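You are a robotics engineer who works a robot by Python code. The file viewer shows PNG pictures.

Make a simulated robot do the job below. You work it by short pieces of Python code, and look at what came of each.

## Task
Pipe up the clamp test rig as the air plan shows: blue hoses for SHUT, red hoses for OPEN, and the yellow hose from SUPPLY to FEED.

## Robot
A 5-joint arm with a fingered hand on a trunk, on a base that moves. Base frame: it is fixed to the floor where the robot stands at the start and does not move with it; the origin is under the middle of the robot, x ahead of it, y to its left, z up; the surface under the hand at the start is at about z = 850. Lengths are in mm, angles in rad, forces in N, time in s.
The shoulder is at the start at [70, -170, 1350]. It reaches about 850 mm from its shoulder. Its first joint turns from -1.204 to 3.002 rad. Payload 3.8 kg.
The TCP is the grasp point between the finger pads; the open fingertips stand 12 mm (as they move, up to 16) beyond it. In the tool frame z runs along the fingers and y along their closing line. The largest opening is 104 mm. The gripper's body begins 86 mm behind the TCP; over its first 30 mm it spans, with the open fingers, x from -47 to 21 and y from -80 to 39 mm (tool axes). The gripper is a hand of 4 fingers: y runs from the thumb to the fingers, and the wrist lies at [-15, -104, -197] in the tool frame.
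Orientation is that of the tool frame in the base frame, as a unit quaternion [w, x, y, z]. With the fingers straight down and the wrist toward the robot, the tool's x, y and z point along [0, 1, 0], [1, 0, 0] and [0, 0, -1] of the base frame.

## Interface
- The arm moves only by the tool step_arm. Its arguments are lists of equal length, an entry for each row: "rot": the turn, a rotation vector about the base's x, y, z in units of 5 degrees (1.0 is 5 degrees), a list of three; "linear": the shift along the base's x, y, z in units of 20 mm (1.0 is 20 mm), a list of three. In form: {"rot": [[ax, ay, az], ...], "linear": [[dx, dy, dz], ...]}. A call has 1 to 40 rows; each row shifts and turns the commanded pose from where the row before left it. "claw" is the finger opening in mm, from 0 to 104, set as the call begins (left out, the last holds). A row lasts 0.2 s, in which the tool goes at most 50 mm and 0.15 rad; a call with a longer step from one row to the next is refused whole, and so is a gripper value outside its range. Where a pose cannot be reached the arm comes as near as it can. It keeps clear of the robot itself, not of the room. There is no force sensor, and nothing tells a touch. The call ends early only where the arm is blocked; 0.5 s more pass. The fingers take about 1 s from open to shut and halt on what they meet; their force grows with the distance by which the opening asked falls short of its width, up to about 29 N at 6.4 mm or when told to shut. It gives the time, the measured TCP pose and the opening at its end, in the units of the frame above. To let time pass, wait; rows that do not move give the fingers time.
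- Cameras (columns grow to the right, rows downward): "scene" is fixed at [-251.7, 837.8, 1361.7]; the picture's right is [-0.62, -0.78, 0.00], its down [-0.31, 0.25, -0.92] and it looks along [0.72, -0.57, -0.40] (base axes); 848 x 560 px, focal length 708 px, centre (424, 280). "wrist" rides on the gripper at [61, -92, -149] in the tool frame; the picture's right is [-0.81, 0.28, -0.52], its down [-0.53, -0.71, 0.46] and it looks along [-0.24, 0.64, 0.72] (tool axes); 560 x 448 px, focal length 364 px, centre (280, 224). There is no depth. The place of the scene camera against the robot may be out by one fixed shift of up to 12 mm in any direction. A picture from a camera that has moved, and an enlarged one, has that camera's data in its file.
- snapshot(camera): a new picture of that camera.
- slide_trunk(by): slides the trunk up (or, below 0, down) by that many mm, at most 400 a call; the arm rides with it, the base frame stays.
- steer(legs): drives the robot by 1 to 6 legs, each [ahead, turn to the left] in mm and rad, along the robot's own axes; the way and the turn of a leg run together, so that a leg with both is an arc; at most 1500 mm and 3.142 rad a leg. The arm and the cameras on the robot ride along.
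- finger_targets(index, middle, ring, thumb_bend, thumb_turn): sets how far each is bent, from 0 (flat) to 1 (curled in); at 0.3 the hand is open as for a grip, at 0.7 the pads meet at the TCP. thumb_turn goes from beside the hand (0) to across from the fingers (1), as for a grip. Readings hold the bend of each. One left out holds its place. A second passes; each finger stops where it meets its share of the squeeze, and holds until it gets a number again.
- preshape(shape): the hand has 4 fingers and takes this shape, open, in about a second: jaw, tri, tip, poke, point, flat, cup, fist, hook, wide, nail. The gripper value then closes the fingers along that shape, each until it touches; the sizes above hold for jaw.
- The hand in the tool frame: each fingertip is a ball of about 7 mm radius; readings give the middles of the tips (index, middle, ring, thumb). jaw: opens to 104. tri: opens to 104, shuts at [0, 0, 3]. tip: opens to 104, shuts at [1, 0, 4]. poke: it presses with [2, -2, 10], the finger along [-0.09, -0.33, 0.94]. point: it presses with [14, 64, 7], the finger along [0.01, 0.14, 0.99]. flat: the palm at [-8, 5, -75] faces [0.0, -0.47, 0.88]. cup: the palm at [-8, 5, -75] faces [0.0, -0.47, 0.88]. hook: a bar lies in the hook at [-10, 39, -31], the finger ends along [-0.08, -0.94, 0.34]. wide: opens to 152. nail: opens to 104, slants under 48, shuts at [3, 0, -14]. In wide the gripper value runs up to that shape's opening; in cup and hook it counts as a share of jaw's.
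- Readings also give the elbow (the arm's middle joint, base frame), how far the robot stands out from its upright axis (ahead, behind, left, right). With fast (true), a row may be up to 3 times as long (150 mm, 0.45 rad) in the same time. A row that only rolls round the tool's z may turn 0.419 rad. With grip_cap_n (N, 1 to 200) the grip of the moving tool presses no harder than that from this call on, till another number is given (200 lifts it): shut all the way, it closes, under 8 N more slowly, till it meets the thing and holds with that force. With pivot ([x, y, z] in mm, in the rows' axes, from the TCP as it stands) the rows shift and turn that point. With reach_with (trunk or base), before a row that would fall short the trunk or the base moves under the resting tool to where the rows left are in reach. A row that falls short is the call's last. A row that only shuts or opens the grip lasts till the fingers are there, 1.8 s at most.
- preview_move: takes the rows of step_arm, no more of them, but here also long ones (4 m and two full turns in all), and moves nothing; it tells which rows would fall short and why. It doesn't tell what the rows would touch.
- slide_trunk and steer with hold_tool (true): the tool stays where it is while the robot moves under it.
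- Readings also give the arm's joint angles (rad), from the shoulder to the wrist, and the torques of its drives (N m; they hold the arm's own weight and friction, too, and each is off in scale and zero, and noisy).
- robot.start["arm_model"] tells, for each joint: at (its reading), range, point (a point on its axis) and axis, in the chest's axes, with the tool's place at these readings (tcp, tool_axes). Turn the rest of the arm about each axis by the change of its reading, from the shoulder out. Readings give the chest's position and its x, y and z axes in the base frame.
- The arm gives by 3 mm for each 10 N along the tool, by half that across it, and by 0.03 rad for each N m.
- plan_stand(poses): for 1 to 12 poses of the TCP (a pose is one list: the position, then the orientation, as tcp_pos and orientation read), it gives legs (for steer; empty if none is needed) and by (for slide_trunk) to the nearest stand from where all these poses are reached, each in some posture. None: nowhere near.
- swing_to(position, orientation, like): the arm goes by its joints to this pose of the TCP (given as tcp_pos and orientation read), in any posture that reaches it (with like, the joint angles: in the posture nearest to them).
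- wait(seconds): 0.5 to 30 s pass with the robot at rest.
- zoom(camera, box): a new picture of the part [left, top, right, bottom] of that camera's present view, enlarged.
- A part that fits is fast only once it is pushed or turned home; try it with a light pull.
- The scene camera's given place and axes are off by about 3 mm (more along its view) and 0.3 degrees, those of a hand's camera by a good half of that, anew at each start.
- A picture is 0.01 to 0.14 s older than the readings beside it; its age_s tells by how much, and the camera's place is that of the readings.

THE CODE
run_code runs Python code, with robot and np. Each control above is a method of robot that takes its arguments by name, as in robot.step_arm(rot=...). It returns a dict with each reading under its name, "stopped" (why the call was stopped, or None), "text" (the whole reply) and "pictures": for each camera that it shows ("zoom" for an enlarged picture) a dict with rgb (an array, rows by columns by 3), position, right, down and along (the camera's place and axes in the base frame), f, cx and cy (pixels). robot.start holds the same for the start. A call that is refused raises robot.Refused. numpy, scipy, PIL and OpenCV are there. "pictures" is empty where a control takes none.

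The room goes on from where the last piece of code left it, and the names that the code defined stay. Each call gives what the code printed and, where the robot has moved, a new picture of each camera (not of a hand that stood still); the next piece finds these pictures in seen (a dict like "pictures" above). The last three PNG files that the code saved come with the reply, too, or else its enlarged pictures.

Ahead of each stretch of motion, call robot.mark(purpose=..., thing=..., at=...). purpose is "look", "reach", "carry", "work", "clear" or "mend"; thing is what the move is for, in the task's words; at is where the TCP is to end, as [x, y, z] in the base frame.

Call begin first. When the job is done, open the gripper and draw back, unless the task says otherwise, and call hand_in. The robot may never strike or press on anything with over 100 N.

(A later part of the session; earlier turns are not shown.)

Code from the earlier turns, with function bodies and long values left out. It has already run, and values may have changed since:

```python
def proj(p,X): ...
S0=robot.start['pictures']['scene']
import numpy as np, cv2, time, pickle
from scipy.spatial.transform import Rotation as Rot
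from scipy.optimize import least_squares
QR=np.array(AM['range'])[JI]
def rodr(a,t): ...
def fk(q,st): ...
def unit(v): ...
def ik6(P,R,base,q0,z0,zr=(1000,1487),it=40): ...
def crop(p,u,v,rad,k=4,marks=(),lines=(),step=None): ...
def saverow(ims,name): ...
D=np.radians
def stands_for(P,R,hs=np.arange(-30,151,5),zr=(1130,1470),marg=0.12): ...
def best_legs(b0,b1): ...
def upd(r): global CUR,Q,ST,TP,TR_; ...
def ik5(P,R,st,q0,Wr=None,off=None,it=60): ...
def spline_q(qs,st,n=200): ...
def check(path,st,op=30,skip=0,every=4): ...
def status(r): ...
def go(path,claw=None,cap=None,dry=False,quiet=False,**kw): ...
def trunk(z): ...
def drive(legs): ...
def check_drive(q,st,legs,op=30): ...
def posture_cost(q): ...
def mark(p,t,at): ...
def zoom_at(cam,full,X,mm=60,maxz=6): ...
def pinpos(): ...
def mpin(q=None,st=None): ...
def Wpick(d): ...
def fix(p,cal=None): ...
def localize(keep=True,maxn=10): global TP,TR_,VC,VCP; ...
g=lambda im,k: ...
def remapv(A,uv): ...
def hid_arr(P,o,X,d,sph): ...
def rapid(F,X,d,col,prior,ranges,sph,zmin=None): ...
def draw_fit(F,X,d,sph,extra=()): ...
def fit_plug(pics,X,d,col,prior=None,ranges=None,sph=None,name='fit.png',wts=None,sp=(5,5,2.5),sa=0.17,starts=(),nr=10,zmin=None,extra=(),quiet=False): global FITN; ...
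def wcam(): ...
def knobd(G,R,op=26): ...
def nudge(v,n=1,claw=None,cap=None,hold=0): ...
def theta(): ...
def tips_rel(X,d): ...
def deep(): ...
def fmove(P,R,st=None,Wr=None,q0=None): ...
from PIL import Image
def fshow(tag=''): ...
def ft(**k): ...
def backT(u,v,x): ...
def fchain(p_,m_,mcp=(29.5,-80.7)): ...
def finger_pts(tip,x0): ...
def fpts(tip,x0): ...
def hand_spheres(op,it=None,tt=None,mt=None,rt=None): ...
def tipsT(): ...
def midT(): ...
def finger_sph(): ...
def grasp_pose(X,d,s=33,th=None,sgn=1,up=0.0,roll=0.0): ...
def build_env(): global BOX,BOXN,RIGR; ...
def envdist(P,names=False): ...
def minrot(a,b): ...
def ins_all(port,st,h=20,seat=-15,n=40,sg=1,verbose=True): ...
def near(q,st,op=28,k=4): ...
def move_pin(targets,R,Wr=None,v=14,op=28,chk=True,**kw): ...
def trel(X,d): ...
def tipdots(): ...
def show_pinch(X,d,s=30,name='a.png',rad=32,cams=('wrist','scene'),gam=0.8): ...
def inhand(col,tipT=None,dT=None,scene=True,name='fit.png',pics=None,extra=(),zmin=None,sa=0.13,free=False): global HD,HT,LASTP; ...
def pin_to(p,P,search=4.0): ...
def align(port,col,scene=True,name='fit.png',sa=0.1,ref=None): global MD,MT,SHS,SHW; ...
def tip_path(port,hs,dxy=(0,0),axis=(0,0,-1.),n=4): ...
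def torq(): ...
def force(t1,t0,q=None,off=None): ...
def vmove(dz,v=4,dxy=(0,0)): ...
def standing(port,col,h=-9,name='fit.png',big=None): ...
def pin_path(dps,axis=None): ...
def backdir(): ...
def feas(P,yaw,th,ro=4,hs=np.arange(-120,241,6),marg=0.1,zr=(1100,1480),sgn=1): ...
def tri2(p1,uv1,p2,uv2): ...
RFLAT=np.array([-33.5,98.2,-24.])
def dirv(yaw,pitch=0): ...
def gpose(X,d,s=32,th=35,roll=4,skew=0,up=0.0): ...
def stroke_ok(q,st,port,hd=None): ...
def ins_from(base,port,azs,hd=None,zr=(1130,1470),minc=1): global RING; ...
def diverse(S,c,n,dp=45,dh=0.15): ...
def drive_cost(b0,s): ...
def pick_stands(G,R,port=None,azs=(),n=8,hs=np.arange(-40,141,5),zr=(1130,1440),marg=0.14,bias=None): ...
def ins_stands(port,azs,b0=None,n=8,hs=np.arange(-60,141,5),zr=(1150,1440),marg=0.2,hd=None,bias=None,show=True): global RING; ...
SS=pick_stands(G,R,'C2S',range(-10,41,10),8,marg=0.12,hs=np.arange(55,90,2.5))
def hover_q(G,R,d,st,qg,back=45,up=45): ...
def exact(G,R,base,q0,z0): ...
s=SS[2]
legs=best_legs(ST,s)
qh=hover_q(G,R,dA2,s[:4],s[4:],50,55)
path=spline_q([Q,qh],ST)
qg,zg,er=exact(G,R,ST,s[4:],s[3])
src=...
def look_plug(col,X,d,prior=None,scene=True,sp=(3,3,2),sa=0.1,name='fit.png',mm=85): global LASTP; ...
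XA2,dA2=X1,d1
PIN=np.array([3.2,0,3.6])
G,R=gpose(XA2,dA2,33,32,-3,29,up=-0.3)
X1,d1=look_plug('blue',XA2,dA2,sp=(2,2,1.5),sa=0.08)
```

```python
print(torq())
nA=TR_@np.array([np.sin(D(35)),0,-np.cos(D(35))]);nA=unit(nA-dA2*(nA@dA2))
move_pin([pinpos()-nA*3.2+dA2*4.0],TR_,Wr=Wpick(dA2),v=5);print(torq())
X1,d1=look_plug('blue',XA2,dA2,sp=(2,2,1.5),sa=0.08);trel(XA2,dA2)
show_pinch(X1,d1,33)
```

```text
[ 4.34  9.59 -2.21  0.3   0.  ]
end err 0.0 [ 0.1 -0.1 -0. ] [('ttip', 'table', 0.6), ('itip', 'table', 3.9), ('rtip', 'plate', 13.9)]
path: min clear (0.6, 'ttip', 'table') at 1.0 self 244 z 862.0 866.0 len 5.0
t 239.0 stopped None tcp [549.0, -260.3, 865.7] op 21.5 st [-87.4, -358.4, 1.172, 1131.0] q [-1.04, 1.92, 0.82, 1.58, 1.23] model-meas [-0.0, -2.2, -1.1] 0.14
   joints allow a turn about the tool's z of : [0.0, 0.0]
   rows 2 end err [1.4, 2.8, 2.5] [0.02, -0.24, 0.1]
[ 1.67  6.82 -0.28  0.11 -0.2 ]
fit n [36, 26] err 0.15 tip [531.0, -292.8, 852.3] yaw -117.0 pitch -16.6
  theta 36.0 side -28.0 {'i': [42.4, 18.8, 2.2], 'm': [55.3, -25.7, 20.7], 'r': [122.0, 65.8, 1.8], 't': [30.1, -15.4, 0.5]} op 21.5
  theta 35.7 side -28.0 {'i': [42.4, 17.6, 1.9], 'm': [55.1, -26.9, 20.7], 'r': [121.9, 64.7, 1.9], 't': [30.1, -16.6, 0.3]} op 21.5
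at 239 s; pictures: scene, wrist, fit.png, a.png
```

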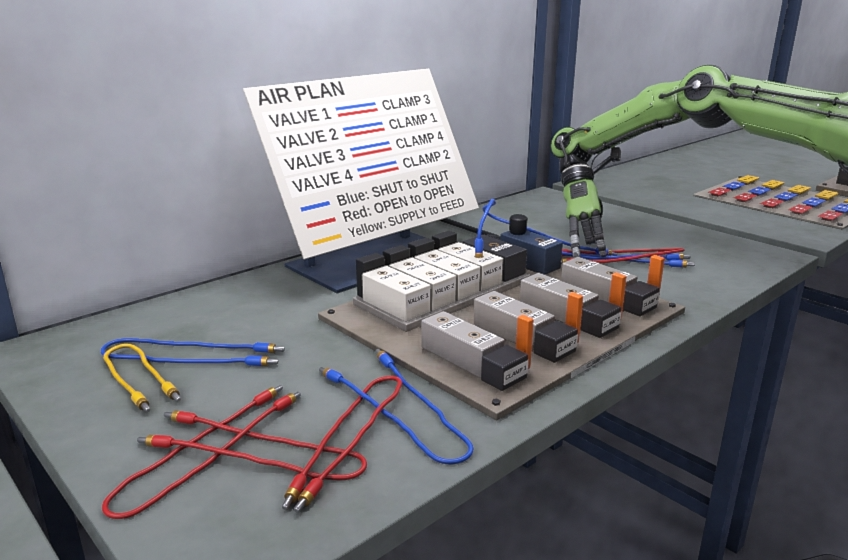

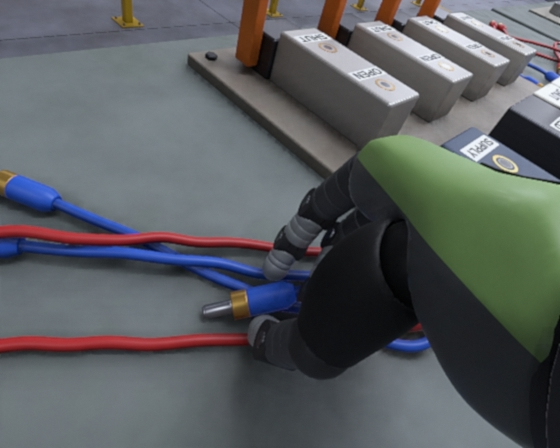

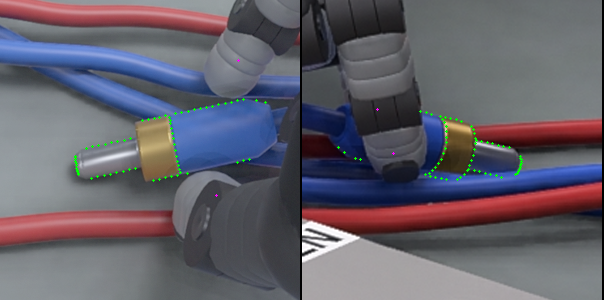

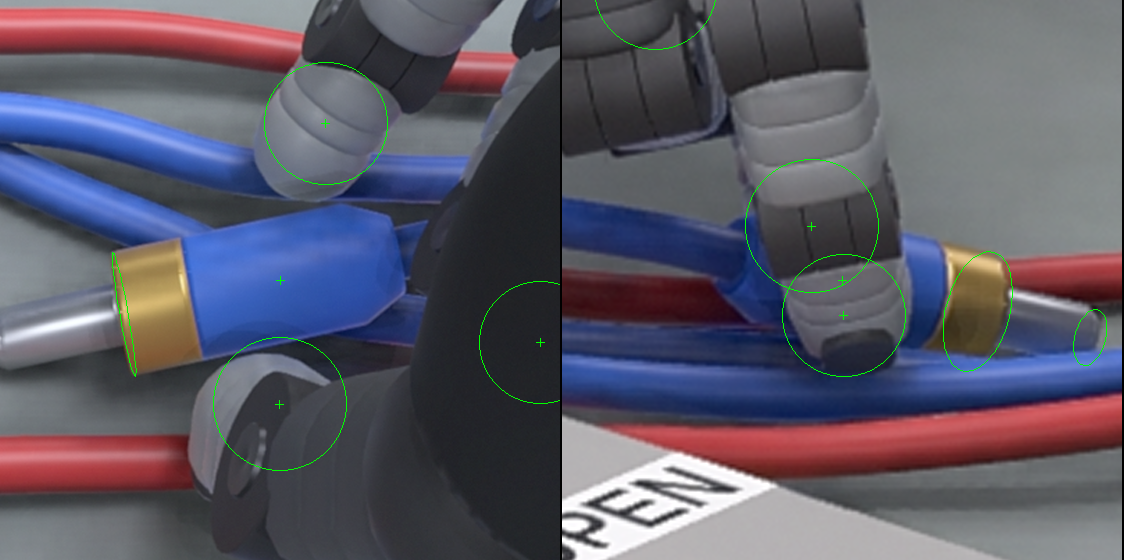

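```python
ft(index=0.655,thumb_bend=0.66,thumb_turn=1.0);status(CUR);print(torq())
X1,d1=look_plug('blue',XA2,dA2,sp=(2,2,1.5),sa=0.15)
show_pinch(X1,d1,33)
```

```text
{'index': 0.655, 'thumb_bend': 0.66, 'thumb_turn': 1.0} t 240.2 fingers op 13.8 bend [0.65, 0.86, 0.0, 0.65, 1.0] [[6.2, 14.2, 3.6], [-9.6, -14.0, -30.0], [-33.5, 98.2, -24.0], [0.5, -15.4, 3.2]] 
t 240.2 stopped None tcp [551.2, -262.9, 866.8] op 13.8 st [-87.6, -358.8, 1.172, 1130.9] q [-1.04, 1.92, 0.82, 1.58, 1.23] model-meas [-1.9, -0.3, -1.9] 0.1
[ 1.73  7.37  0.34 -0.22 -0.13]
fit n [43, 27] err 0.06 tip [531.2, -291.7, 853.2] yaw -120.2 pitch -14.8
  theta 33.9 side -25.1 {'i': [36.8, 12.9, 4.6], 'm': [53.7, -26.1, 23.7], 'r': [116.2, 68.5, 5.4], 't': [28.8, -16.0, 1.7]} op 13.8
at 241 s; pictures: scene, wrist, fit.png, a.png
```

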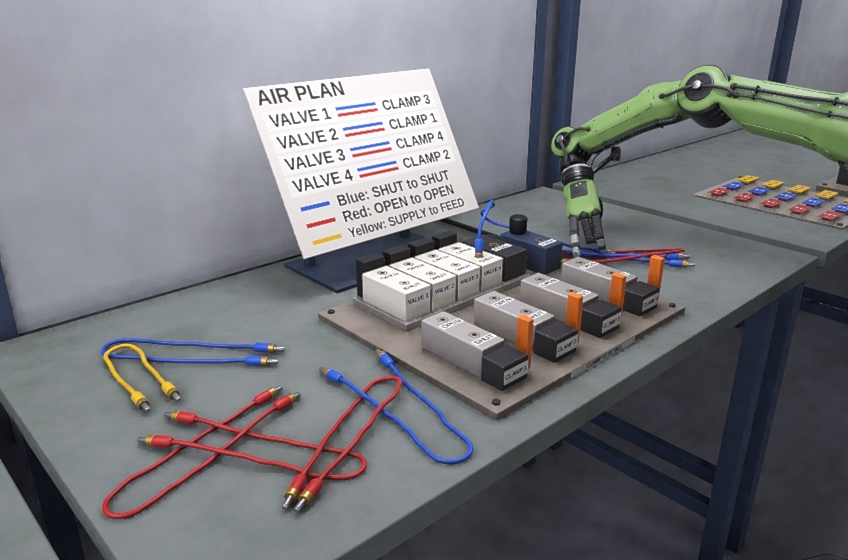

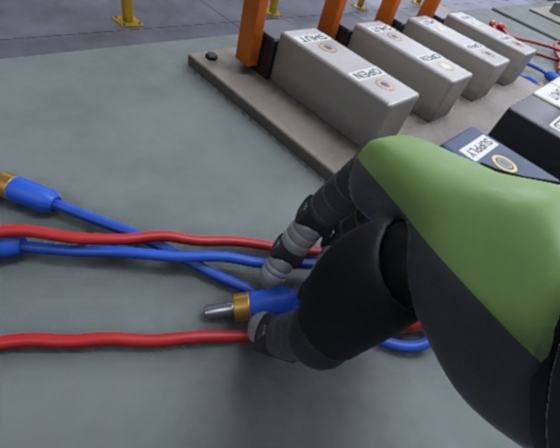

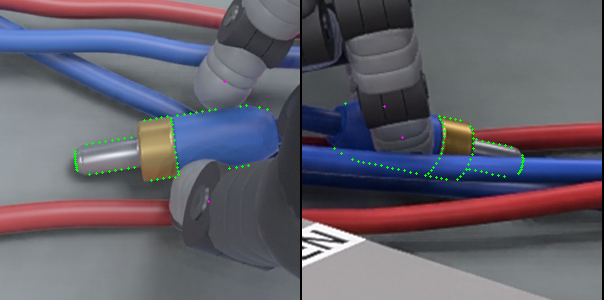

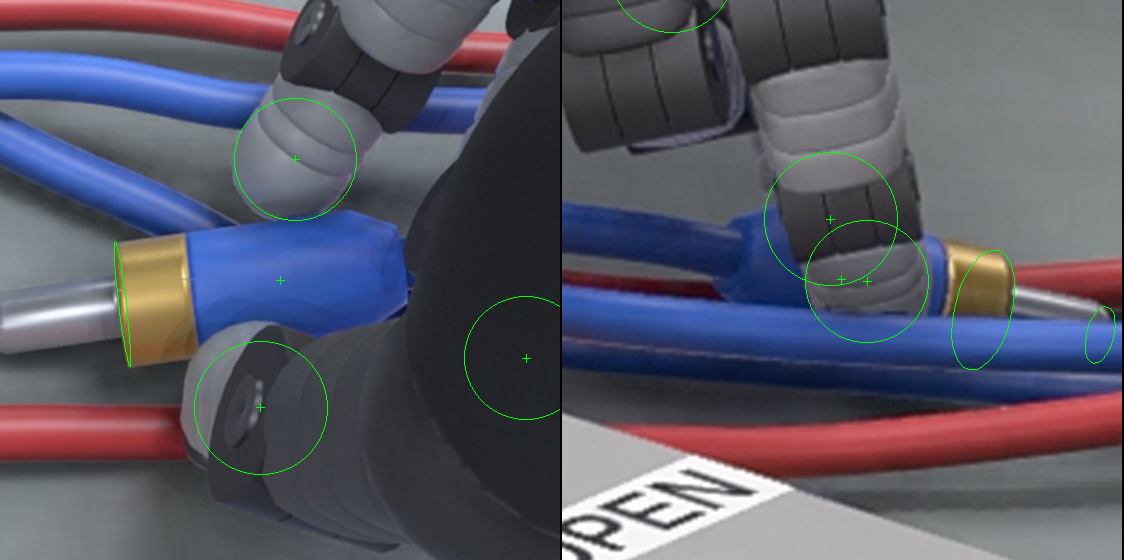

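```python
XA2,dA2=X1,d1;side=unit(np.cross(dA2,[0,0,1.]))
move_pin([pinpos()+side*7+[0,0,-0.5]],TR_,Wr=Wpick(dA2),v=5);print(torq())
X1,d1=look_plug('blue',XA2+side*5,dA2,sp=(3,3,1.5),sa=0.15)
show_pinch(X1,d1,33)
```

```text
end err 0.0 [ 1.4 -1.1 -0.2] [('ttip', 'table', 3.5), ('itip', 'table', 6.2), ('rtip', 'plate', 11.4)]
path: min clear (3.5, 'ttip', 'table') at 1.0 self 243 z 864.0 865.0 len 7.0
t 242.1 stopped None tcp [544.0, -259.0, 865.5] op 13.9 st [-87.7, -358.9, 1.172, 1130.9] q [-1.05, 1.93, 0.83, 1.58, 1.25] model-meas [-0.5, -0.7, -0.8] 0.17
   joints allow a turn about the tool's z of : [0.0, 0.0]
   rows 3 end err [-1.2, 0.3, -0.7] [-0.1, 0.08, -0.05]
[ 1.38  6.86  0.7  -0.27 -0.26]
fit n [49, 25] err 0.06 tip [524.5, -290.9, 852.1] yaw -120.8 pitch -16.3
  theta 37.6 side -24.2 {'i': [38.1, 14.3, 3.6], 'm': [57.6, -23.9, 20.2], 'r': [117.4, 72.2, 0.9], 't': [31.2, -13.6, 0.1]} op 13.9
at 242 s; pictures: scene, wrist, fit.png, a.png
```

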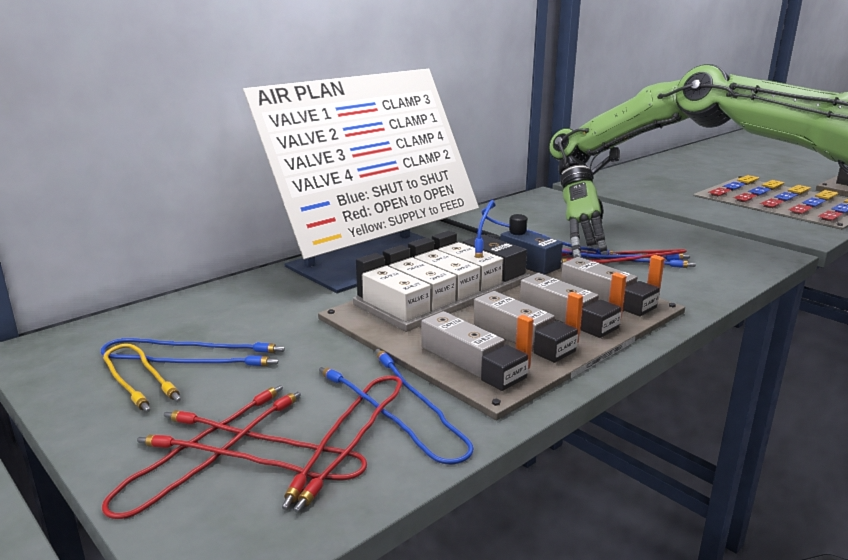

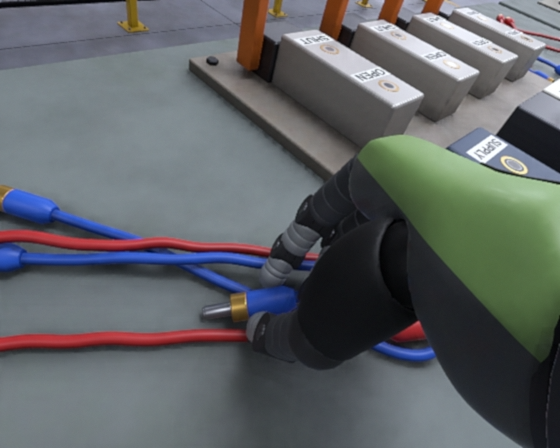

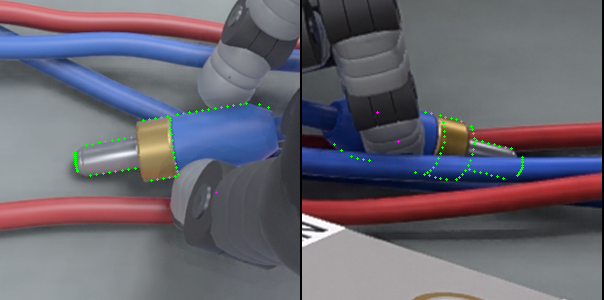

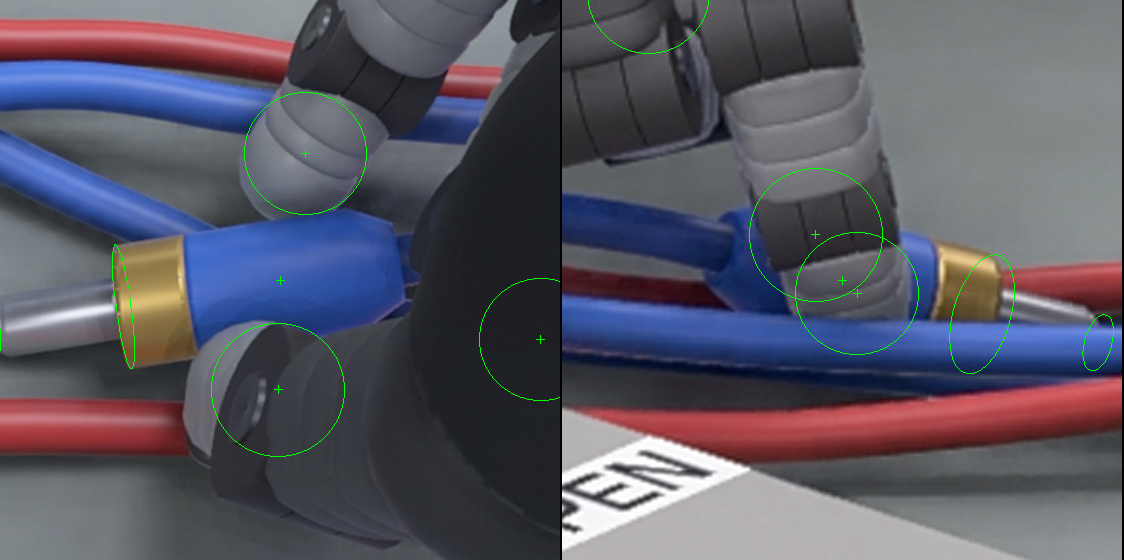

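```python
XA2,dA2=X1,d1;Rr=rodr(dA2,D(5));tt=TP+TR_@np.array(CUR['fingertips'][3])
print((Rr@TR_)[:,1].round(2),TR_[:,1].round(2))
move_pin([tt+Rr@(pinpos()-tt)+dA2*1.5],Rr@TR_,Wr=Wpick(dA2),v=6);print(torq())
X1,d1=look_plug('blue',XA2,dA2,sp=(2,2,1.5),sa=0.1)
```

```text
[-0.55  0.83 -0.02] [-0.57  0.82  0.06]
end err 9.1 [ 5.2 -4.5 -0.5] [('rtip', 'plate', 0.6), ('itip', 'table', 9.3), ('ttip', 'table', 11.1)]
path: min clear (0.6, 'rtip', 'plate') at 1.0 self 239 z 865.0 869.0 len 7.0
t 244.0 stopped None tcp [543.9, -254.1, 864.3] op 14.8 st [-86.7, -358.5, 1.172, 1131.1] q [-1.12, 2.0, 0.8, 1.6, 1.34] model-meas [-0.2, -1.6, -0.3] 0.16
   joints allow a turn about the tool's z of : [0.0, 0.0]
   rows 8 end err [-2.2, -0.3, -5.6] [0.23, 0.38, -0.05]
[ 6.13  8.53 -2.69  0.13 -0.02]
fit n [48, 41] err 0.09 tip [524.5, -288.6, 852.7] yaw -121.0 pitch -17.0
  theta 45.4 side -22.9 {'i': [39.6, 15.8, 2.1], 'm': [61.7, -22.7, 14.0], 'r': [116.8, 75.8, -7.2], 't': [29.9, -11.9, -0.8]} op 14.8
at 244 s; pictures: scene, wrist, fit.png
```

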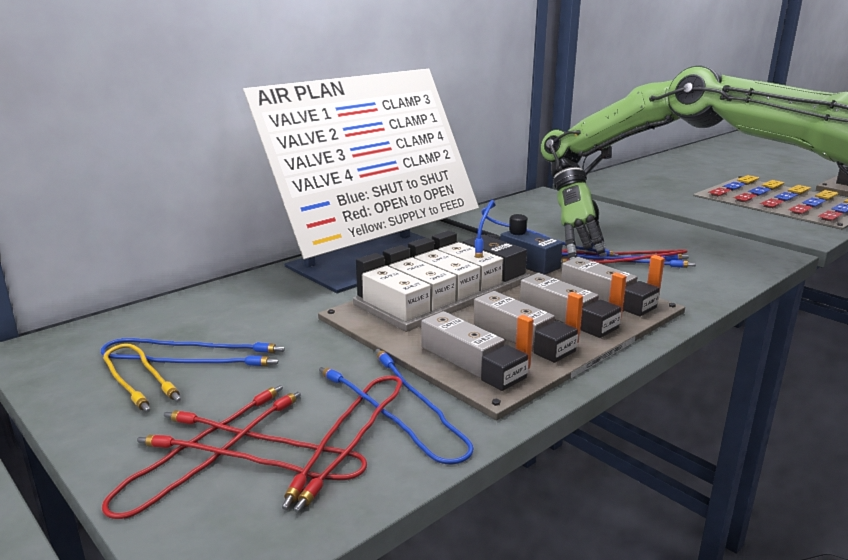

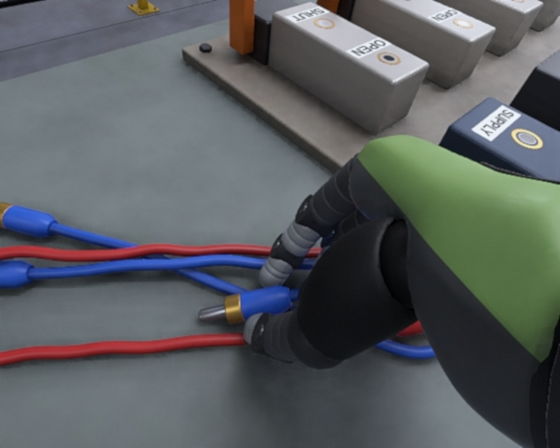

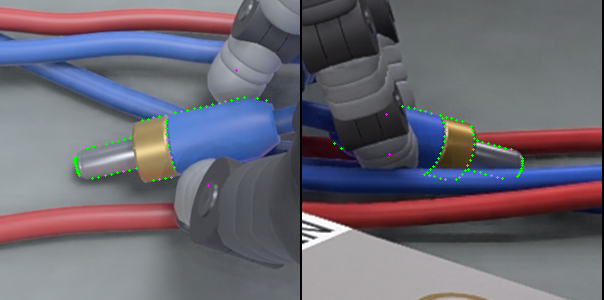

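```python
HT=TR_.T@(X1-TP);HD=TR_.T@d1
ft(index=0.7,thumb_bend=0.7,thumb_turn=1.0)
mark('carry','free plug of blue hose A',TP+[0,0,60])
trunk(ST[3]+60);fshow()
if 7<CUR['opening']<13:
    ft(ring=0.79);ft(ring=0.79)
X,d=inhand('blue',sa=0.2)
```

```text
{'index': 0.7, 'thumb_bend': 0.7, 'thumb_turn': 1.0} t 245.2 fingers op 6.4 bend [0.61, 0.85, 0.0, 0.74, 1.0] [[8.4, 12.9, 7.2], [-10.2, -11.0, -29.0], [-33.5, 98.2, -24.0], [0.3, -6.4, 2.6]] 
t 246.9 stopped None tcp [544.2, -254.6, 922.6] op 5.1 st [-86.2, -357.2, 1.172, 1191.2] q [-1.12, 2.0, 0.81, 1.59, 1.34] model-meas [-1.1, 0.1, 0.2] 0.09
 t 246.9 fingers op 5.1 bend [0.62, 0.85, 0.0, 0.74, 1.0] [[8.4, 12.1, 5.6], [-9.6, -10.9, -29.8], [-33.5, 98.2, -24.0], [-1.9, -5.1, 2.0]] 
t 246.9 n [45, 50] tip [526.2, -288.8, 910.3] yaw/pitch -113 -12.4 | theta 41.8 side -31.4 op 5.1 s/y/deep {'i': [38.0, 12.3, -2.0], 'm': [57.6, -22.8, -24.1], 'r': [126.4, 57.0, 13.3], 't': [37.7, -8.1, -2.0]}
at 247 s; pictures: scene, wrist, fit.png
```

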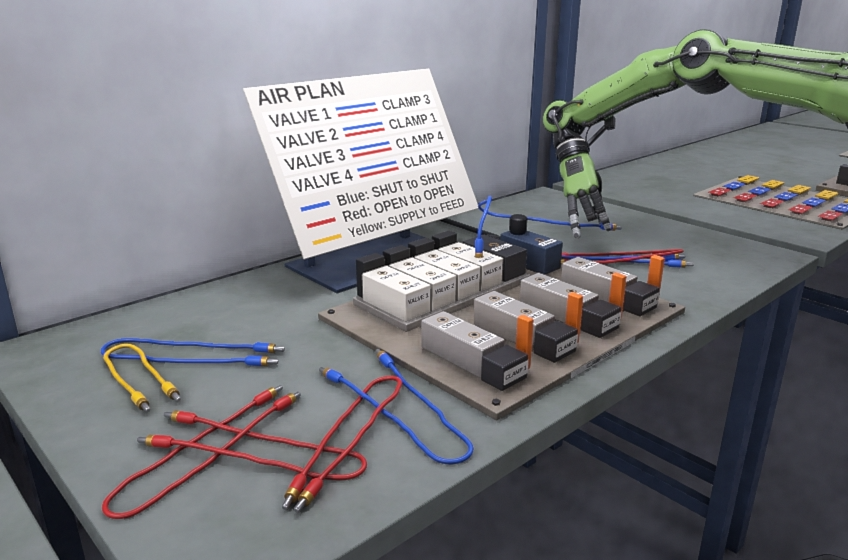

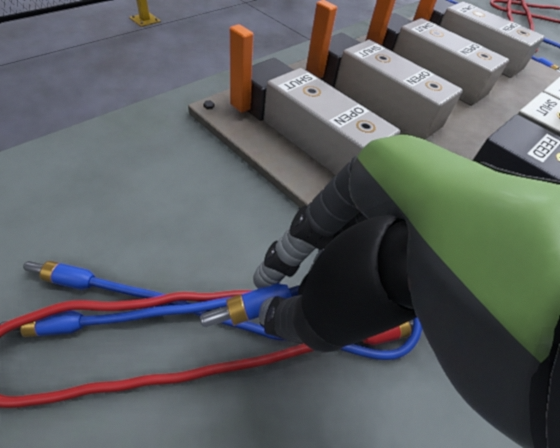

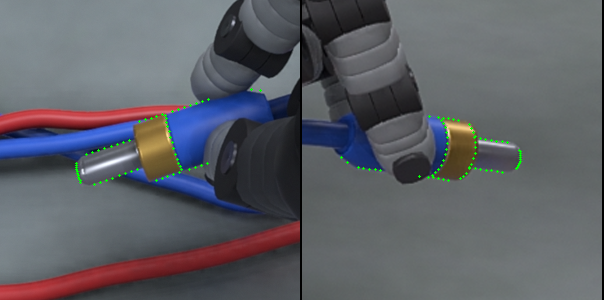

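```python
ft(ring=0.62);ft(ring=0.78)
X,d=inhand('blue',sa=0.25)
p=zoom_at('scene',S0,TP+TR_@np.array([-15,10,-15.]),130);Image.fromarray(g(p['rgb'],0.8)).save('a.png')
```

```text
{'ring': 0.62} t 248.1 fingers op 0.0 bend [0.67, 0.85, 0.37, 0.75, 1.0] [[7.7, 5.4, 5.2], [-11.1, -10.3, -28.2], [-30.4, 49.9, 2.1], [0.6, -0.6, 0.3]] 
{'ring': 0.78} t 249.4 fingers op 0.0 bend [0.71, 0.86, 0.78, 0.69, 1.0] [[7.2, -0.7, 3.1], [-10.4, -12.9, -29.8], [-24.9, -8.0, -14.4], [0.5, -9.8, 2.7]] 
t 249.4 n [25, 2] tip [537.5, -301.0, 959.0] yaw/pitch -99 46.3 | theta -30.0 side -31.7 op 0.0 s/y/deep {'i': [52.0, 7.9, -2.9], 'm': [44.6, -13.5, -34.9], 'r': [64.4, -17.6, -27.1], 't': [52.0, -3.4, -2.9]}
at 249 s; pictures: scene, wrist, fit.png, a.png
```

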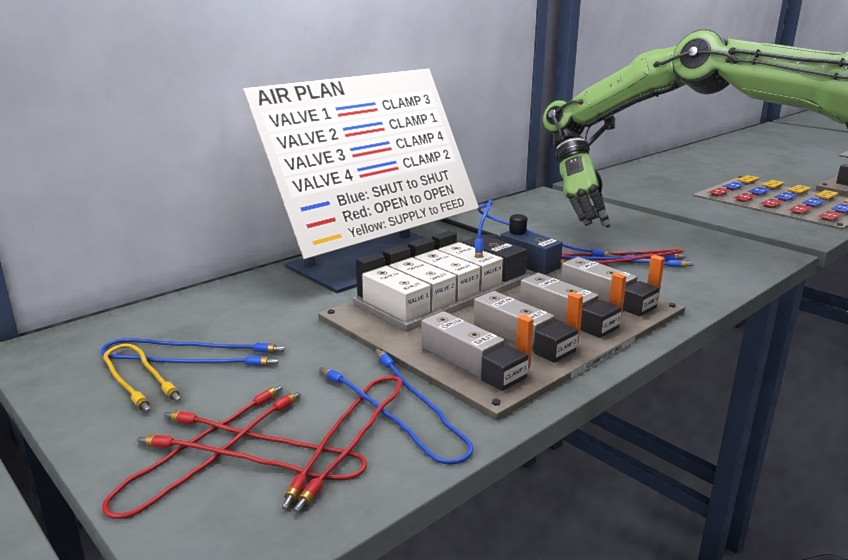

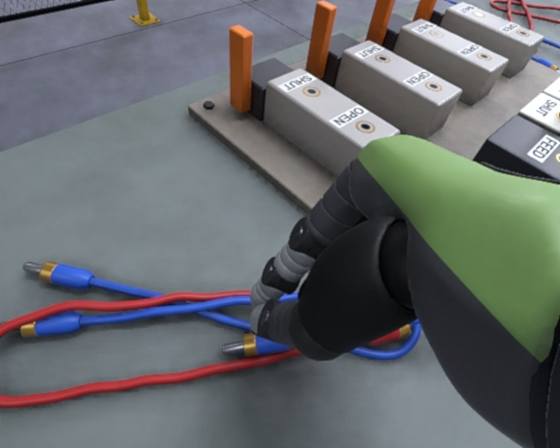

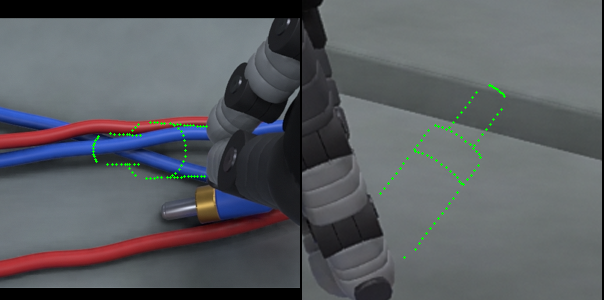

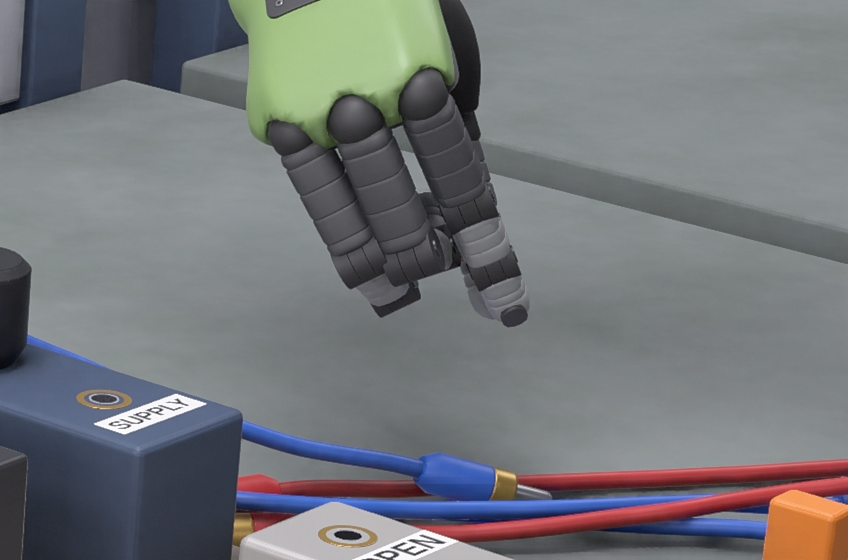

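```python
src='''
def move_pin(targets,R,Wr=None,v=14,op=28,minc=-1.5,maxe=1.0,skip=0,**kw):
    """the pinch point (as measured) through the targets, the orientation as near R as the arm can; refuses a bad plan"""
    Rm=R@TR_.T@fk(Q,ST)[1];off=mpin()-pinpos();qs=[Q];es=[]
    for a in targets:
        q,e,er=ik5b(np.array(a)+off,Rm,ST,qs[-1],Wr,PIN);qs.append(q);es.append(e)
    print('end err',round(max(es),1),er.round(1),near(qs[-1],ST,op,3))
    path=spline_q(qs,ST);c=check(path,ST,op,skip)
    if max(es)>maxe or c[0]<minc or c[1]<5: raise RuntimeError('bad plan, not moved')
    return go(path,v=v,acc=6,v1=4,**kw)
def ik5b(P,R,st,q0,Wr=None,off=None,marg=0.04):
    """as ik5, but with the joint limits as bounds"""
    q,e,er=ik5(P,R,st,q0,Wr,off)
    if e<0.15 and np.minimum(q-QR[:,0],QR[:,1]-q).min()>marg: return q,e,er
    W=np.eye(3) if Wr is None else Wr
    def res(q):
        t,Rr,_,_=fk(q,st);return np.r_[(t+Rr@off-P)/3,W@Rot.from_matrix(R@Rr.T).as_rotvec()]
    q=least_squares(res,np.clip(q0,QR[:,0]+marg+1e-3,QR[:,1]-marg-1e-3),bounds=(QR[:,0]+marg,QR[:,1]-marg)).x
    t,Rr,_,_=fk(q,st);return q,np.linalg.norm(t+Rr@off-P),np.degrees(Rot.from_matrix(R@Rr.T).as_rotvec())
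'''
open('lib40.py','w').write(src);exec(src)
X1,d1=look_plug('blue',np.array([531,-290,853.]),dirv(-120,-15),sp=(5,5,2),sa=0.15)
G,R=gpose(X1,d1,105,40,0,22,up=42);print(G)
RING=np.array([-28,38,0.])
for z in (1160,1191):
    q,e,er=ik5b(G,R,np.r_[ST[:3],z],Q,None,PIN);print(z,q.round(2),e,er.round(),near(q,np.r_[ST[:3],z]))
```

```text
fit n [24, 51] err 0.09 tip [529.8, -280.9, 851.2] yaw -122.1 pitch -16.8
  theta 44.8 side -21.8 {'i': [41.4, -6.1, 64.4], 'm': [70.0, -30.7, 75.3], 'r': [71.2, -25.9, 54.2], 't': [42.7, -16.5, 59.9]} op 0.0
[ 583.3  -195.73  923.46]
1160 [-1.02  2.07  0.79  1.45  1.32] 0.12281085611805233 [ 1. 16.  3.] [('rdip', 'SUPb', 8.6), ('rtip', 'SUPb', 10.4), ('rpip', 'knob', 19.3), ('rprox', 'knob', 29.9)]
1191 [-1.05  2.07  0.85  1.34  1.29] 0.14107194538369944 [ 2. 19.  3.] [('rdip', 'SUPb', 8.2), ('rtip', 'SUPb', 10.5), ('rpip', 'knob', 19.7), ('rprox', 'knob', 30.2)]
at 249 s; pictures: fit.png
```

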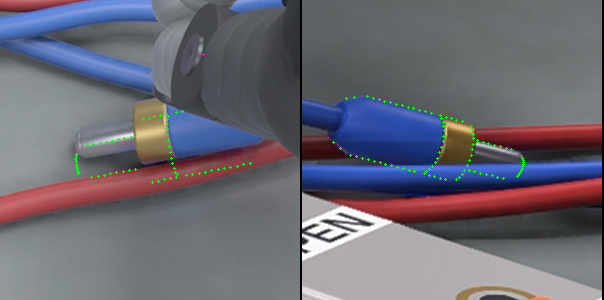

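```python
src=open('lib7.py').read();i0=src.index('def stands_for');i1=src.index('def arc_end')
s2=src[i0:i1].replace('np.arange(-1.0,2.2,0.06),np.arange(0.55,QR[2,1]-marg,0.06)','np.arange(-1.14+marg,2.2,0.05),np.arange(0.35,QR[2,1]-marg,0.05)').replace('(el>1010)','(el>990)')
open('lib41.py','w').write(s2);exec(s2)
X1,d1=look_plug('blue',np.array([526,-279,853.5]),dirv(-122,-16),sp=(2,2,1),sa=0.08)
XA2,dA2=X1,d1
for th in (30,38):
  for ro in (2,-6,-14):
    out=[]
    for sk in (0,8,16,24):
        G,R=gpose(XA2,dA2,66,th,ro,sk);S_=stands_for(G-R@PIN,R,np.arange(10,131,5),(1070,1480),0.15);out.append((sk,len(S_),round(R[2,1],2)))
    print(th,ro,out)
```

```text
fit n [36, 35] err 0.1 tip [526.2, -278.4, 852.2] yaw -123.5 pitch -16.8
  theta 44.6 side -20.5 {'i': [40.9, -9.3, 62.9], 'm': [70.1, -33.2, 73.9], 'r': [71.3, -28.4, 52.8], 't': [42.5, -19.6, 58.4]} op 0.0
30 2 [(0, 18, np.float64(0.03)), (8, 121, np.float64(0.07)), (16, 349, np.float64(0.11)), (24, 655, np.float64(0.15))]
30 -6 [(0, 0, np.float64(-0.1)), (8, 48, np.float64(-0.06)), (16, 233, np.float64(-0.02)), (24, 592, np.float64(0.03))]
30 -14 [(0, 0, np.float64(-0.23)), (8, 2, np.float64(-0.19)), (16, 70, np.float64(-0.14)), (24, 365, np.float64(-0.09))]
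38 2 [(0, 0, np.float64(0.03)), (8, 30, np.float64(0.07)), (16, 145, np.float64(0.11)), (24, 346, np.float64(0.15))]
38 -6 [(0, 0, np.float64(-0.1)), (8, 7, np.float64(-0.06)), (16, 89, np.float64(-0.02)), (24, 308, np.float64(0.03))]
38 -14 [(0, 0, np.float64(-0.23)), (8, 0, np.float64(-0.19)), (16, 19, np.float64(-0.14)), (24, 180, np.float64(-0.09))]
at 249 s; pictures: fit.png
```

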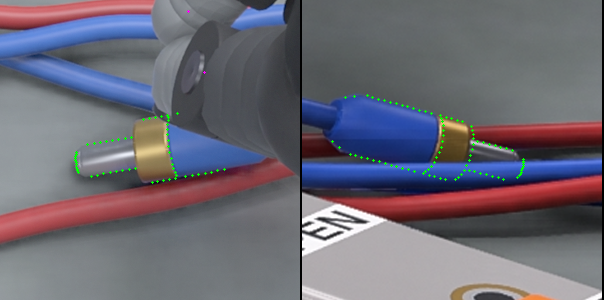

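```python
RING=RFLAT
G,R=gpose(XA2,dA2,66,33,0,14)
SS=pick_stands(G,R,None,(),6,marg=0.13,zr=(1070,1440),hs=np.arange(30,110,2.5))
for z in (1080,1100,1120,1140):
    q,e,er=ik5b(G,R,np.r_[ST[:3],z],Q,None,PIN);print(z,q.round(2),round(e,2),er.round(1),near(q,np.r_[ST[:3],z]))
```

```text
0 1.47 [-58.99, -312.79, 1.0, 1081.11] [-0.96, 2.16, 0.95, 1.6, 1.18] [[0.0, -0.14], [52.38, -0.02]] (-6.0, 'rdip', 'SUPb') []
1 1.62 [-26.15, -257.95, 0.87, 1130.31] [-1.01, 2.22, 1.15, 1.43, 1.09] [[116.72, -0.3]] (-6.0, 'rdip', 'SUPb') []
2 1.79 [11.99, -224.91, 0.7, 1074.7] [-0.86, 2.38, 1.35, 1.41, 1.13] [[166.57, -0.47]] (-6.0, 'rdip', 'SUPb') []
3 2.17 [19.07, -270.03, 0.79, 1093.75] [-0.86, 2.33, 1.4, 1.32, 1.18] [[0.0, -0.58], [137.26, 0.19]] (-6.0, 'rdip', 'SUPb') []
4 2.27 [49.31, -191.28, 0.61, 1116.88] [-0.91, 2.42, 1.5, 1.26, 1.05] [[217.26, -0.55]] (-6.0, 'rdip', 'SUPb') []
1080 [-1.    2.04  0.72  1.7   1.2 ] 0.01 [0.1 1.3 0.2] [('rdip', 'SUPb', -6.3), ('rtip', 'SUPb', -3.7), ('rpip', 'SUPb', 7.3), ('ttip', 'table', 12.6)]
1100 [-1.02  2.03  0.76  1.64  1.18] 0.02 [0.1 2.5 0.4] [('rdip', 'SUPb', -6.4), ('rtip', 'SUPb', -3.6), ('rpip', 'SUPb', 7.1), ('ttip', 'table', 12.9)]
1120 [-1.05  2.02  0.8   1.57  1.15] 0.03 [0.3 4.  0.6] [('rdip', 'SUPb', -6.6), ('rtip', 'SUPb', -3.4), ('rpip', 'SUPb', 6.9), ('ttip', 'table', 13.2)]
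1140 [-1.07  2.02  0.84  1.49  1.13] 0.04 [0.4 5.6 0.8] [('rdip', 'SUPb', -6.8), ('rtip', 'SUPb', -3.2), ('rpip', 'SUPb', 6.6), ('ttip', 'table', 13.7)]
at 249 s; pictures: none, as the robot has not moved
```

```python
RING=np.array([-28,39,0.]);st=np.r_[ST[:3],1100]
qg,e,er=ik5b(G,R,st,Q,None,PIN);print(near(qg,st))
qh,e,er=ik5b(G-unit([dA2[0],dA2[1],0])*28+[0,0,45],R,st,qg,None,PIN);print(qh.round(2),e,er.round(),near(qh,st))
path=spline_q([Q,qh],ST);c=check(path,ST,30)
mark('mend','blue hose A behind its free plug',fk(qh,st)[0])
ft(index=0.58,thumb_bend=0.58,thumb_turn=0.985,ring=0.45)
go(path);trunk(1100);fshow()
XA2,dA2=look_plug('blue',XA2,dA2,sp=(2,2,1),sa=0.08)
```

```text
[('rtip', 'table', 8.5), ('ttip', 'table', 12.9), ('itip', 'table', 14.6), ('rdip', 'plate', 20.9)]
[-0.98  2.09  0.68  1.69  1.24] 0.043769973665350626 [0. 6. 1.] [('rdip', 'SUPb', 9.7), ('rtip', 'SUPb', 14.9), ('rpip', 'SUPb', 27.1), ('rprox', 'knob', 37.3)]
path: min clear (49.4, 'rtip', 'table') at 0.0 self 231 z 923.0 1010.0 len 110.0
{'index': 0.58, 'thumb_bend': 0.58, 'thumb_turn': 0.985, 'ring': 0.45} t 250.7 fingers op 35.4 bend [0.55, 0.86, 0.48, 0.57, 1.0] [[5.5, 25.4, 4.4], [-8.2, -13.5, -31.3], [-27.8, 35.8, -0.1], [1.3, -25.5, 2.8]] 
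t 252.5 stopped None tcp [581.4, -201.2, 1012.3] op 34.4 st [-86.7, -357.2, 1.172, 1191.2] q [-0.98, 2.09, 0.68, 1.69, 1.24] model-meas [-1.9, 1.7, -1.5] 0.11
   joints allow a turn about the tool's z of : [0.0, 0.0]
   rows 7 end err [1.3, -0.3, 0.3] [0.13, 0.05, -0.14]
t 254.1 stopped None tcp [580.1, -200.4, 920.8] op 34.4 st [-86.5, -357.0, 1.172, 1103.0] q [-0.98, 2.09, 0.68, 1.68, 1.24] model-meas [-0.7, 0.7, 0.1] 0.06
 t 254.1 fingers op 34.4 bend [0.57, 0.86, 0.45, 0.57, 1.0] [[6.0, 24.5, 3.7], [-8.2, -13.5, -31.3], [-27.5, 39.5, -0.1], [1.3, -25.5, 2.8]] 
fit n [62, 49] err 0.09 tip [527.1, -277.8, 852.5] yaw -122.8 pitch -16.7
  theta 29.8 side -14.6 {'i': [108.8, 19.9, 37.9], 'm': [128.0, -24.3, 61.2], 'r': [142.6, 26.7, 24.5], 't': [100.6, -29.6, 36.3]} op 34.4
at 254 s; pictures: scene, wrist, fit.png
```

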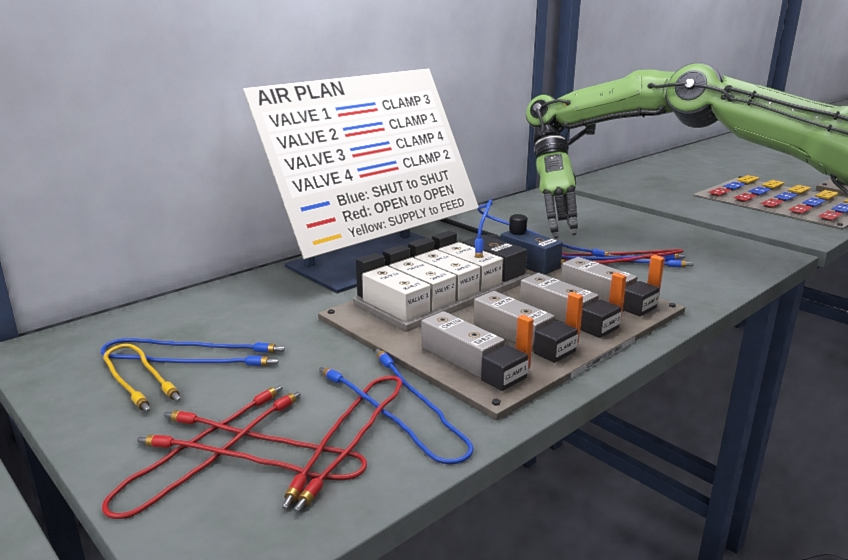

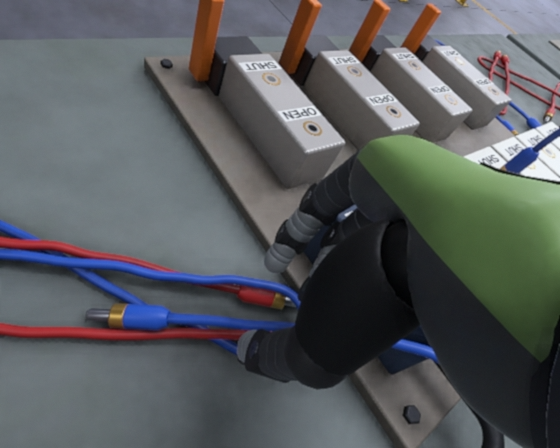

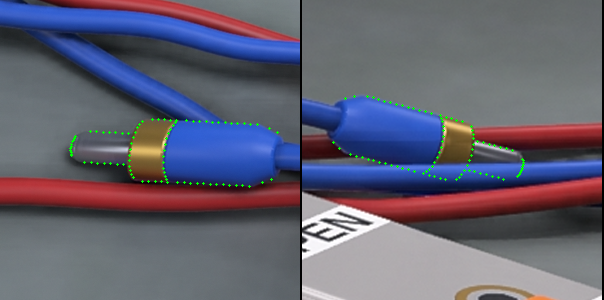

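```python
src='''
def cmask(im,col):
    im=cv2.GaussianBlur(im.astype(np.float32),(0,0),1.0);R_,G_,B=im[...,0],im[...,1],im[...,2];s=R_+G_+B+12
    if col=='blue': return np.clip((B-np.maximum(R_,G_*0.95))/s*5,0,1)
    if col=='red': return np.clip((R_-1.5*G_)/s*5,0,1)
    return np.clip((np.minimum(R_,1.3*G_)-B)/s*3,0,1)
def fit_hose(pics,X,d,col,L=60,sph=None,name='hose.png',s0=48):
    """centre line from the plug's rear on, as a function of s (mm from the plug's tip)"""
    e1=unit(np.cross(d,[0.05,0.1,1]));e2=np.cross(d,e1);us=np.arange(0,L+.1,2.0);kn=np.linspace(0,L,int(L/12)+2);F=[(fix(p),cmask(p['rgb'],col)) for p in pics]
    def curve(x):
        a=np.interp(us,kn,x[2:2+len(kn)]);b=np.interp(us,kn,x[2+len(kn):]);t=-d+a[:,None]*e1+b[:,None]*e2;t/=np.linalg.norm(t,axis=1)[:,None]
        return X-d*s0+x[0]*e1+x[1]*e2+np.vstack([np.zeros(3),np.cumsum((t[1:]+t[:-1]),0)])
    x=np.zeros(2+2*len(kn));obs=[]
    for Lc in list(np.arange(14,L,10))+[L,L]:
        C=curve(x);obs=[]
        for f,m in F:
            uv=proj(f,C);k=f['f']/((C-f['position'])@f['along']);tg=np.gradient(uv,axis=0);tl=np.linalg.norm(tg,axis=1);nv=np.c_[tg[:,1],-tg[:,0]]/tl[:,None]
            ok=(us>=3)&(us<=Lc)&(tl>0.5*k)
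            if sph is not None: ok&=~hid_arr(C,f['position'],X+[0,0,1e4],d,(sph[0],sph[1]+2))
            ts=np.arange(-8,8.01,0.2);pr=remapv(m,uv[:,None]+nv[:,None]*(ts[None,:,None]*k[:,None,None]));dl=3
            gr=np.zeros_like(pr);gr[:,dl:-dl]=pr[:,2*dl:]-pr[:,:-2*dl]
            for i in np.where(ok)[0]:
                best=None
                for w in (13,14,15,16):
                    j=np.arange(w,len(ts)-w);a,b=np.clip(gr[i,j-w],0,0.6),np.clip(-gr[i,j+w],0,0.6);cs=np.r_[0,np.cumsum(pr[i])];ins=(cs[j+w-2]-cs[j-w+3])/(2*w-5)
                    sc=(a+b+2*np.minimum(a,b))*(ins>0.45)*np.exp(-0.5*(ts[j]/3)**2)*(1 if w==15 else 0.95);jj=sc.argmax()
                    if best is None or sc[jj]>best[0]: best=(sc[jj],ts[j[jj]],min(a[jj],b[jj]))
                if best[0]>0.35: obs.append((f,i,nv[i],uv[i]+nv[i]*best[1]*k[i],k[i],1.0 if best[2]>0.2 else 0.4))
        def res(x):
            C=curve(x);A=x[2:].reshape(2,-1)
            return np.r_[[((proj(f,C[i])-t)@n)/k*w/0.3 for f,i,n,t,k,w in obs],x[:2]/0.5,A[:,0]/0.12,np.diff(A,axis=1).ravel()/0.15,np.diff(A,2,axis=1).ravel()/0.12]
        x=least_squares(res,x,loss='soft_l1',max_nfev=6).x
    C=curve(x);ims=[]
    for f,m in F:
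        c=C[len(C)//2];k=f['f']/((c-f['position'])@f['along']);uv=proj(f,c);rad=(L/2+25)*k
        pp=dict(f);pp['rgb']=g(f['rgb'],0.8);ims.append(crop(pp,uv[0],uv[1],rad,200/rad,[tuple(o[3]) for o in obs[::3] if o[0] is f],[[tuple(a) for a in proj(f,C)]]))
    if name: saverow(ims,name)
    print('hose obs',[sum(o[0] is f for o in obs) for f,m in F])
    def at(s):
        P=np.array([np.interp(s-s0,us,C[:,j]) for j in range(3)]);i=int(np.clip((s-s0)/2,2,len(C)-3));return P,unit(C[i-2]-C[i+2])
    return at
def look_hose(col,X,d,L=60,scene=True,name='hose.png'):
    c=X-d*(40+L/2);pics=[p for p in (zoom_at('wrist',wcam(),c,L+50),zoom_at('scene',S0,c,90) if scene else None) if p is not None]
    return fit_hose(pics,X,d,col,L,finger_sph(),name)
def yp(d): return round(float(np.degrees(np.arctan2(d[1],d[0])))),round(float(np.degrees(np.arcsin(d[2]))))
'''
open('lib42.py','w').write(src);exec(src)
HA=look_hose('blue',XA2,dA2,80)
for s_ in (52,60,70,80,95,110,125): P_,t_=HA(s_);print(s_,P_.round(1),yp(t_))
```

```text
hose obs [22, 35]
52 [ 554.3 -236.1  867.5] (-123, -16)
60 [ 558.4 -229.5  869.5] (-121, -14)
70 [ 563.5 -221.2  871.7] (-122, -11)
80 [ 568.7 -212.9  873.5] (-123, -10)
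95 [ 577.  -200.8  876.7] (-125, -16)
110 [ 585.3 -189.7  882.3] (-127, -27)
125 [ 593.3 -179.4  889.7] (-129, -31)
at 254 s; pictures: hose.png
```

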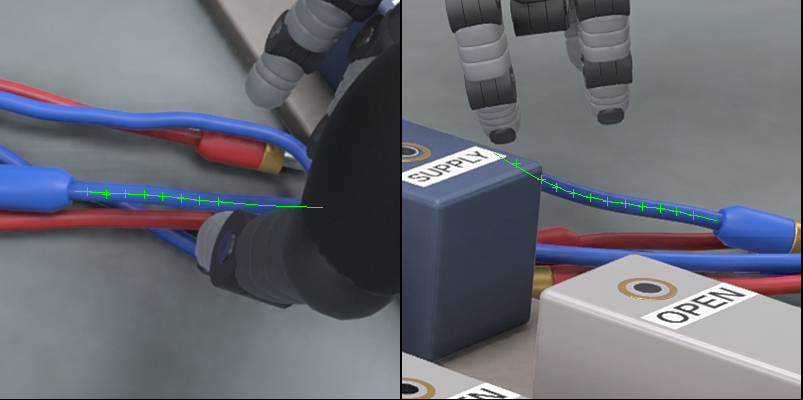

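```python
PIN=np.array([3.6,0,3.6]);Ph,th_=HA(59)
G,R=gpose(Ph,th_,0,33,0,15,up=-0.6)
move_pin([G+[3,4,20],G],R,Wr=Wpick(th_),v=16,op=34)
def hrel(at,L=(50,100)):
    mid=TP+TR_@midT();ss=np.arange(L[0],L[1],0.5);i=int(np.argmin([np.linalg.norm(at(s_)[0]-mid) for s_ in ss]));P_,t_=at(ss[i]);print('  hose at s',ss[i],end='');trel(P_+t_*ss[i],t_);return P_,t_,ss[i]
XA2,dA2=look_plug('blue',XA2,dA2,sp=(1.5,1.5,1),sa=0.06)
hrel(HA);HB=look_hose('blue',XA2,dA2,36);hrel(HB,(50,80))
show_pinch(HB(59)[0]+HB(59)[1]*59,HB(59)[1],59)
```

```text
end err 0.1 [-4.4  3.4  0.7] [('rtip', 'table', 8.2), ('ttip', 'table', 9.2), ('itip', 'table', 13.0)]
path: min clear (8.2, 'rtip', 'table') at 1.0 self 231 z 871.0 921.0 len 62.0
t 256.0 stopped None tcp [561.0, -227.0, 869.7] op 34.4 st [-86.4, -356.8, 1.172, 1102.9] q [-1.01, 2.0, 0.78, 1.63, 1.14] model-meas [-0.1, 0.1, 1.5] 0.18
   joints allow a turn about the tool's z of : [0.0, 0.0]
   rows 7 end err [-0.1, 0.6, -1.6] [-0.27, 0.06, -0.13]
fit n [56, 42] err 0.07 tip [526.2, -278.0, 852.2] yaw -122.6 pitch -16.7
  theta 29.9 side -14.5 {'i': [63.5, 23.6, -1.2], 'm': [82.8, -20.6, 22.0], 'r': [97.0, 32.1, -14.2], 't': [55.3, -25.9, -2.8]} op 34.4
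  hose at s 59.0  theta 27.5 side -15.5 {'i': [63.2, 24.6, -1.2], 'm': [80.8, -19.7, 23.3], 'r': [97.4, 32.3, -12.9], 't': [54.3, -24.8, -2.6]} op 34.4
hose obs [11, 9]
  hose at s 59.5  theta 26.9 side -15.4 {'i': [63.9, 23.3, -0.9], 'm': [81.2, -20.9, 23.9], 'r': [98.2, 31.0, -12.3], 't': [55.0, -26.1, -2.2]} op 34.4
at 256 s; pictures: scene, wrist, fit.png, hose.png, a.png
```

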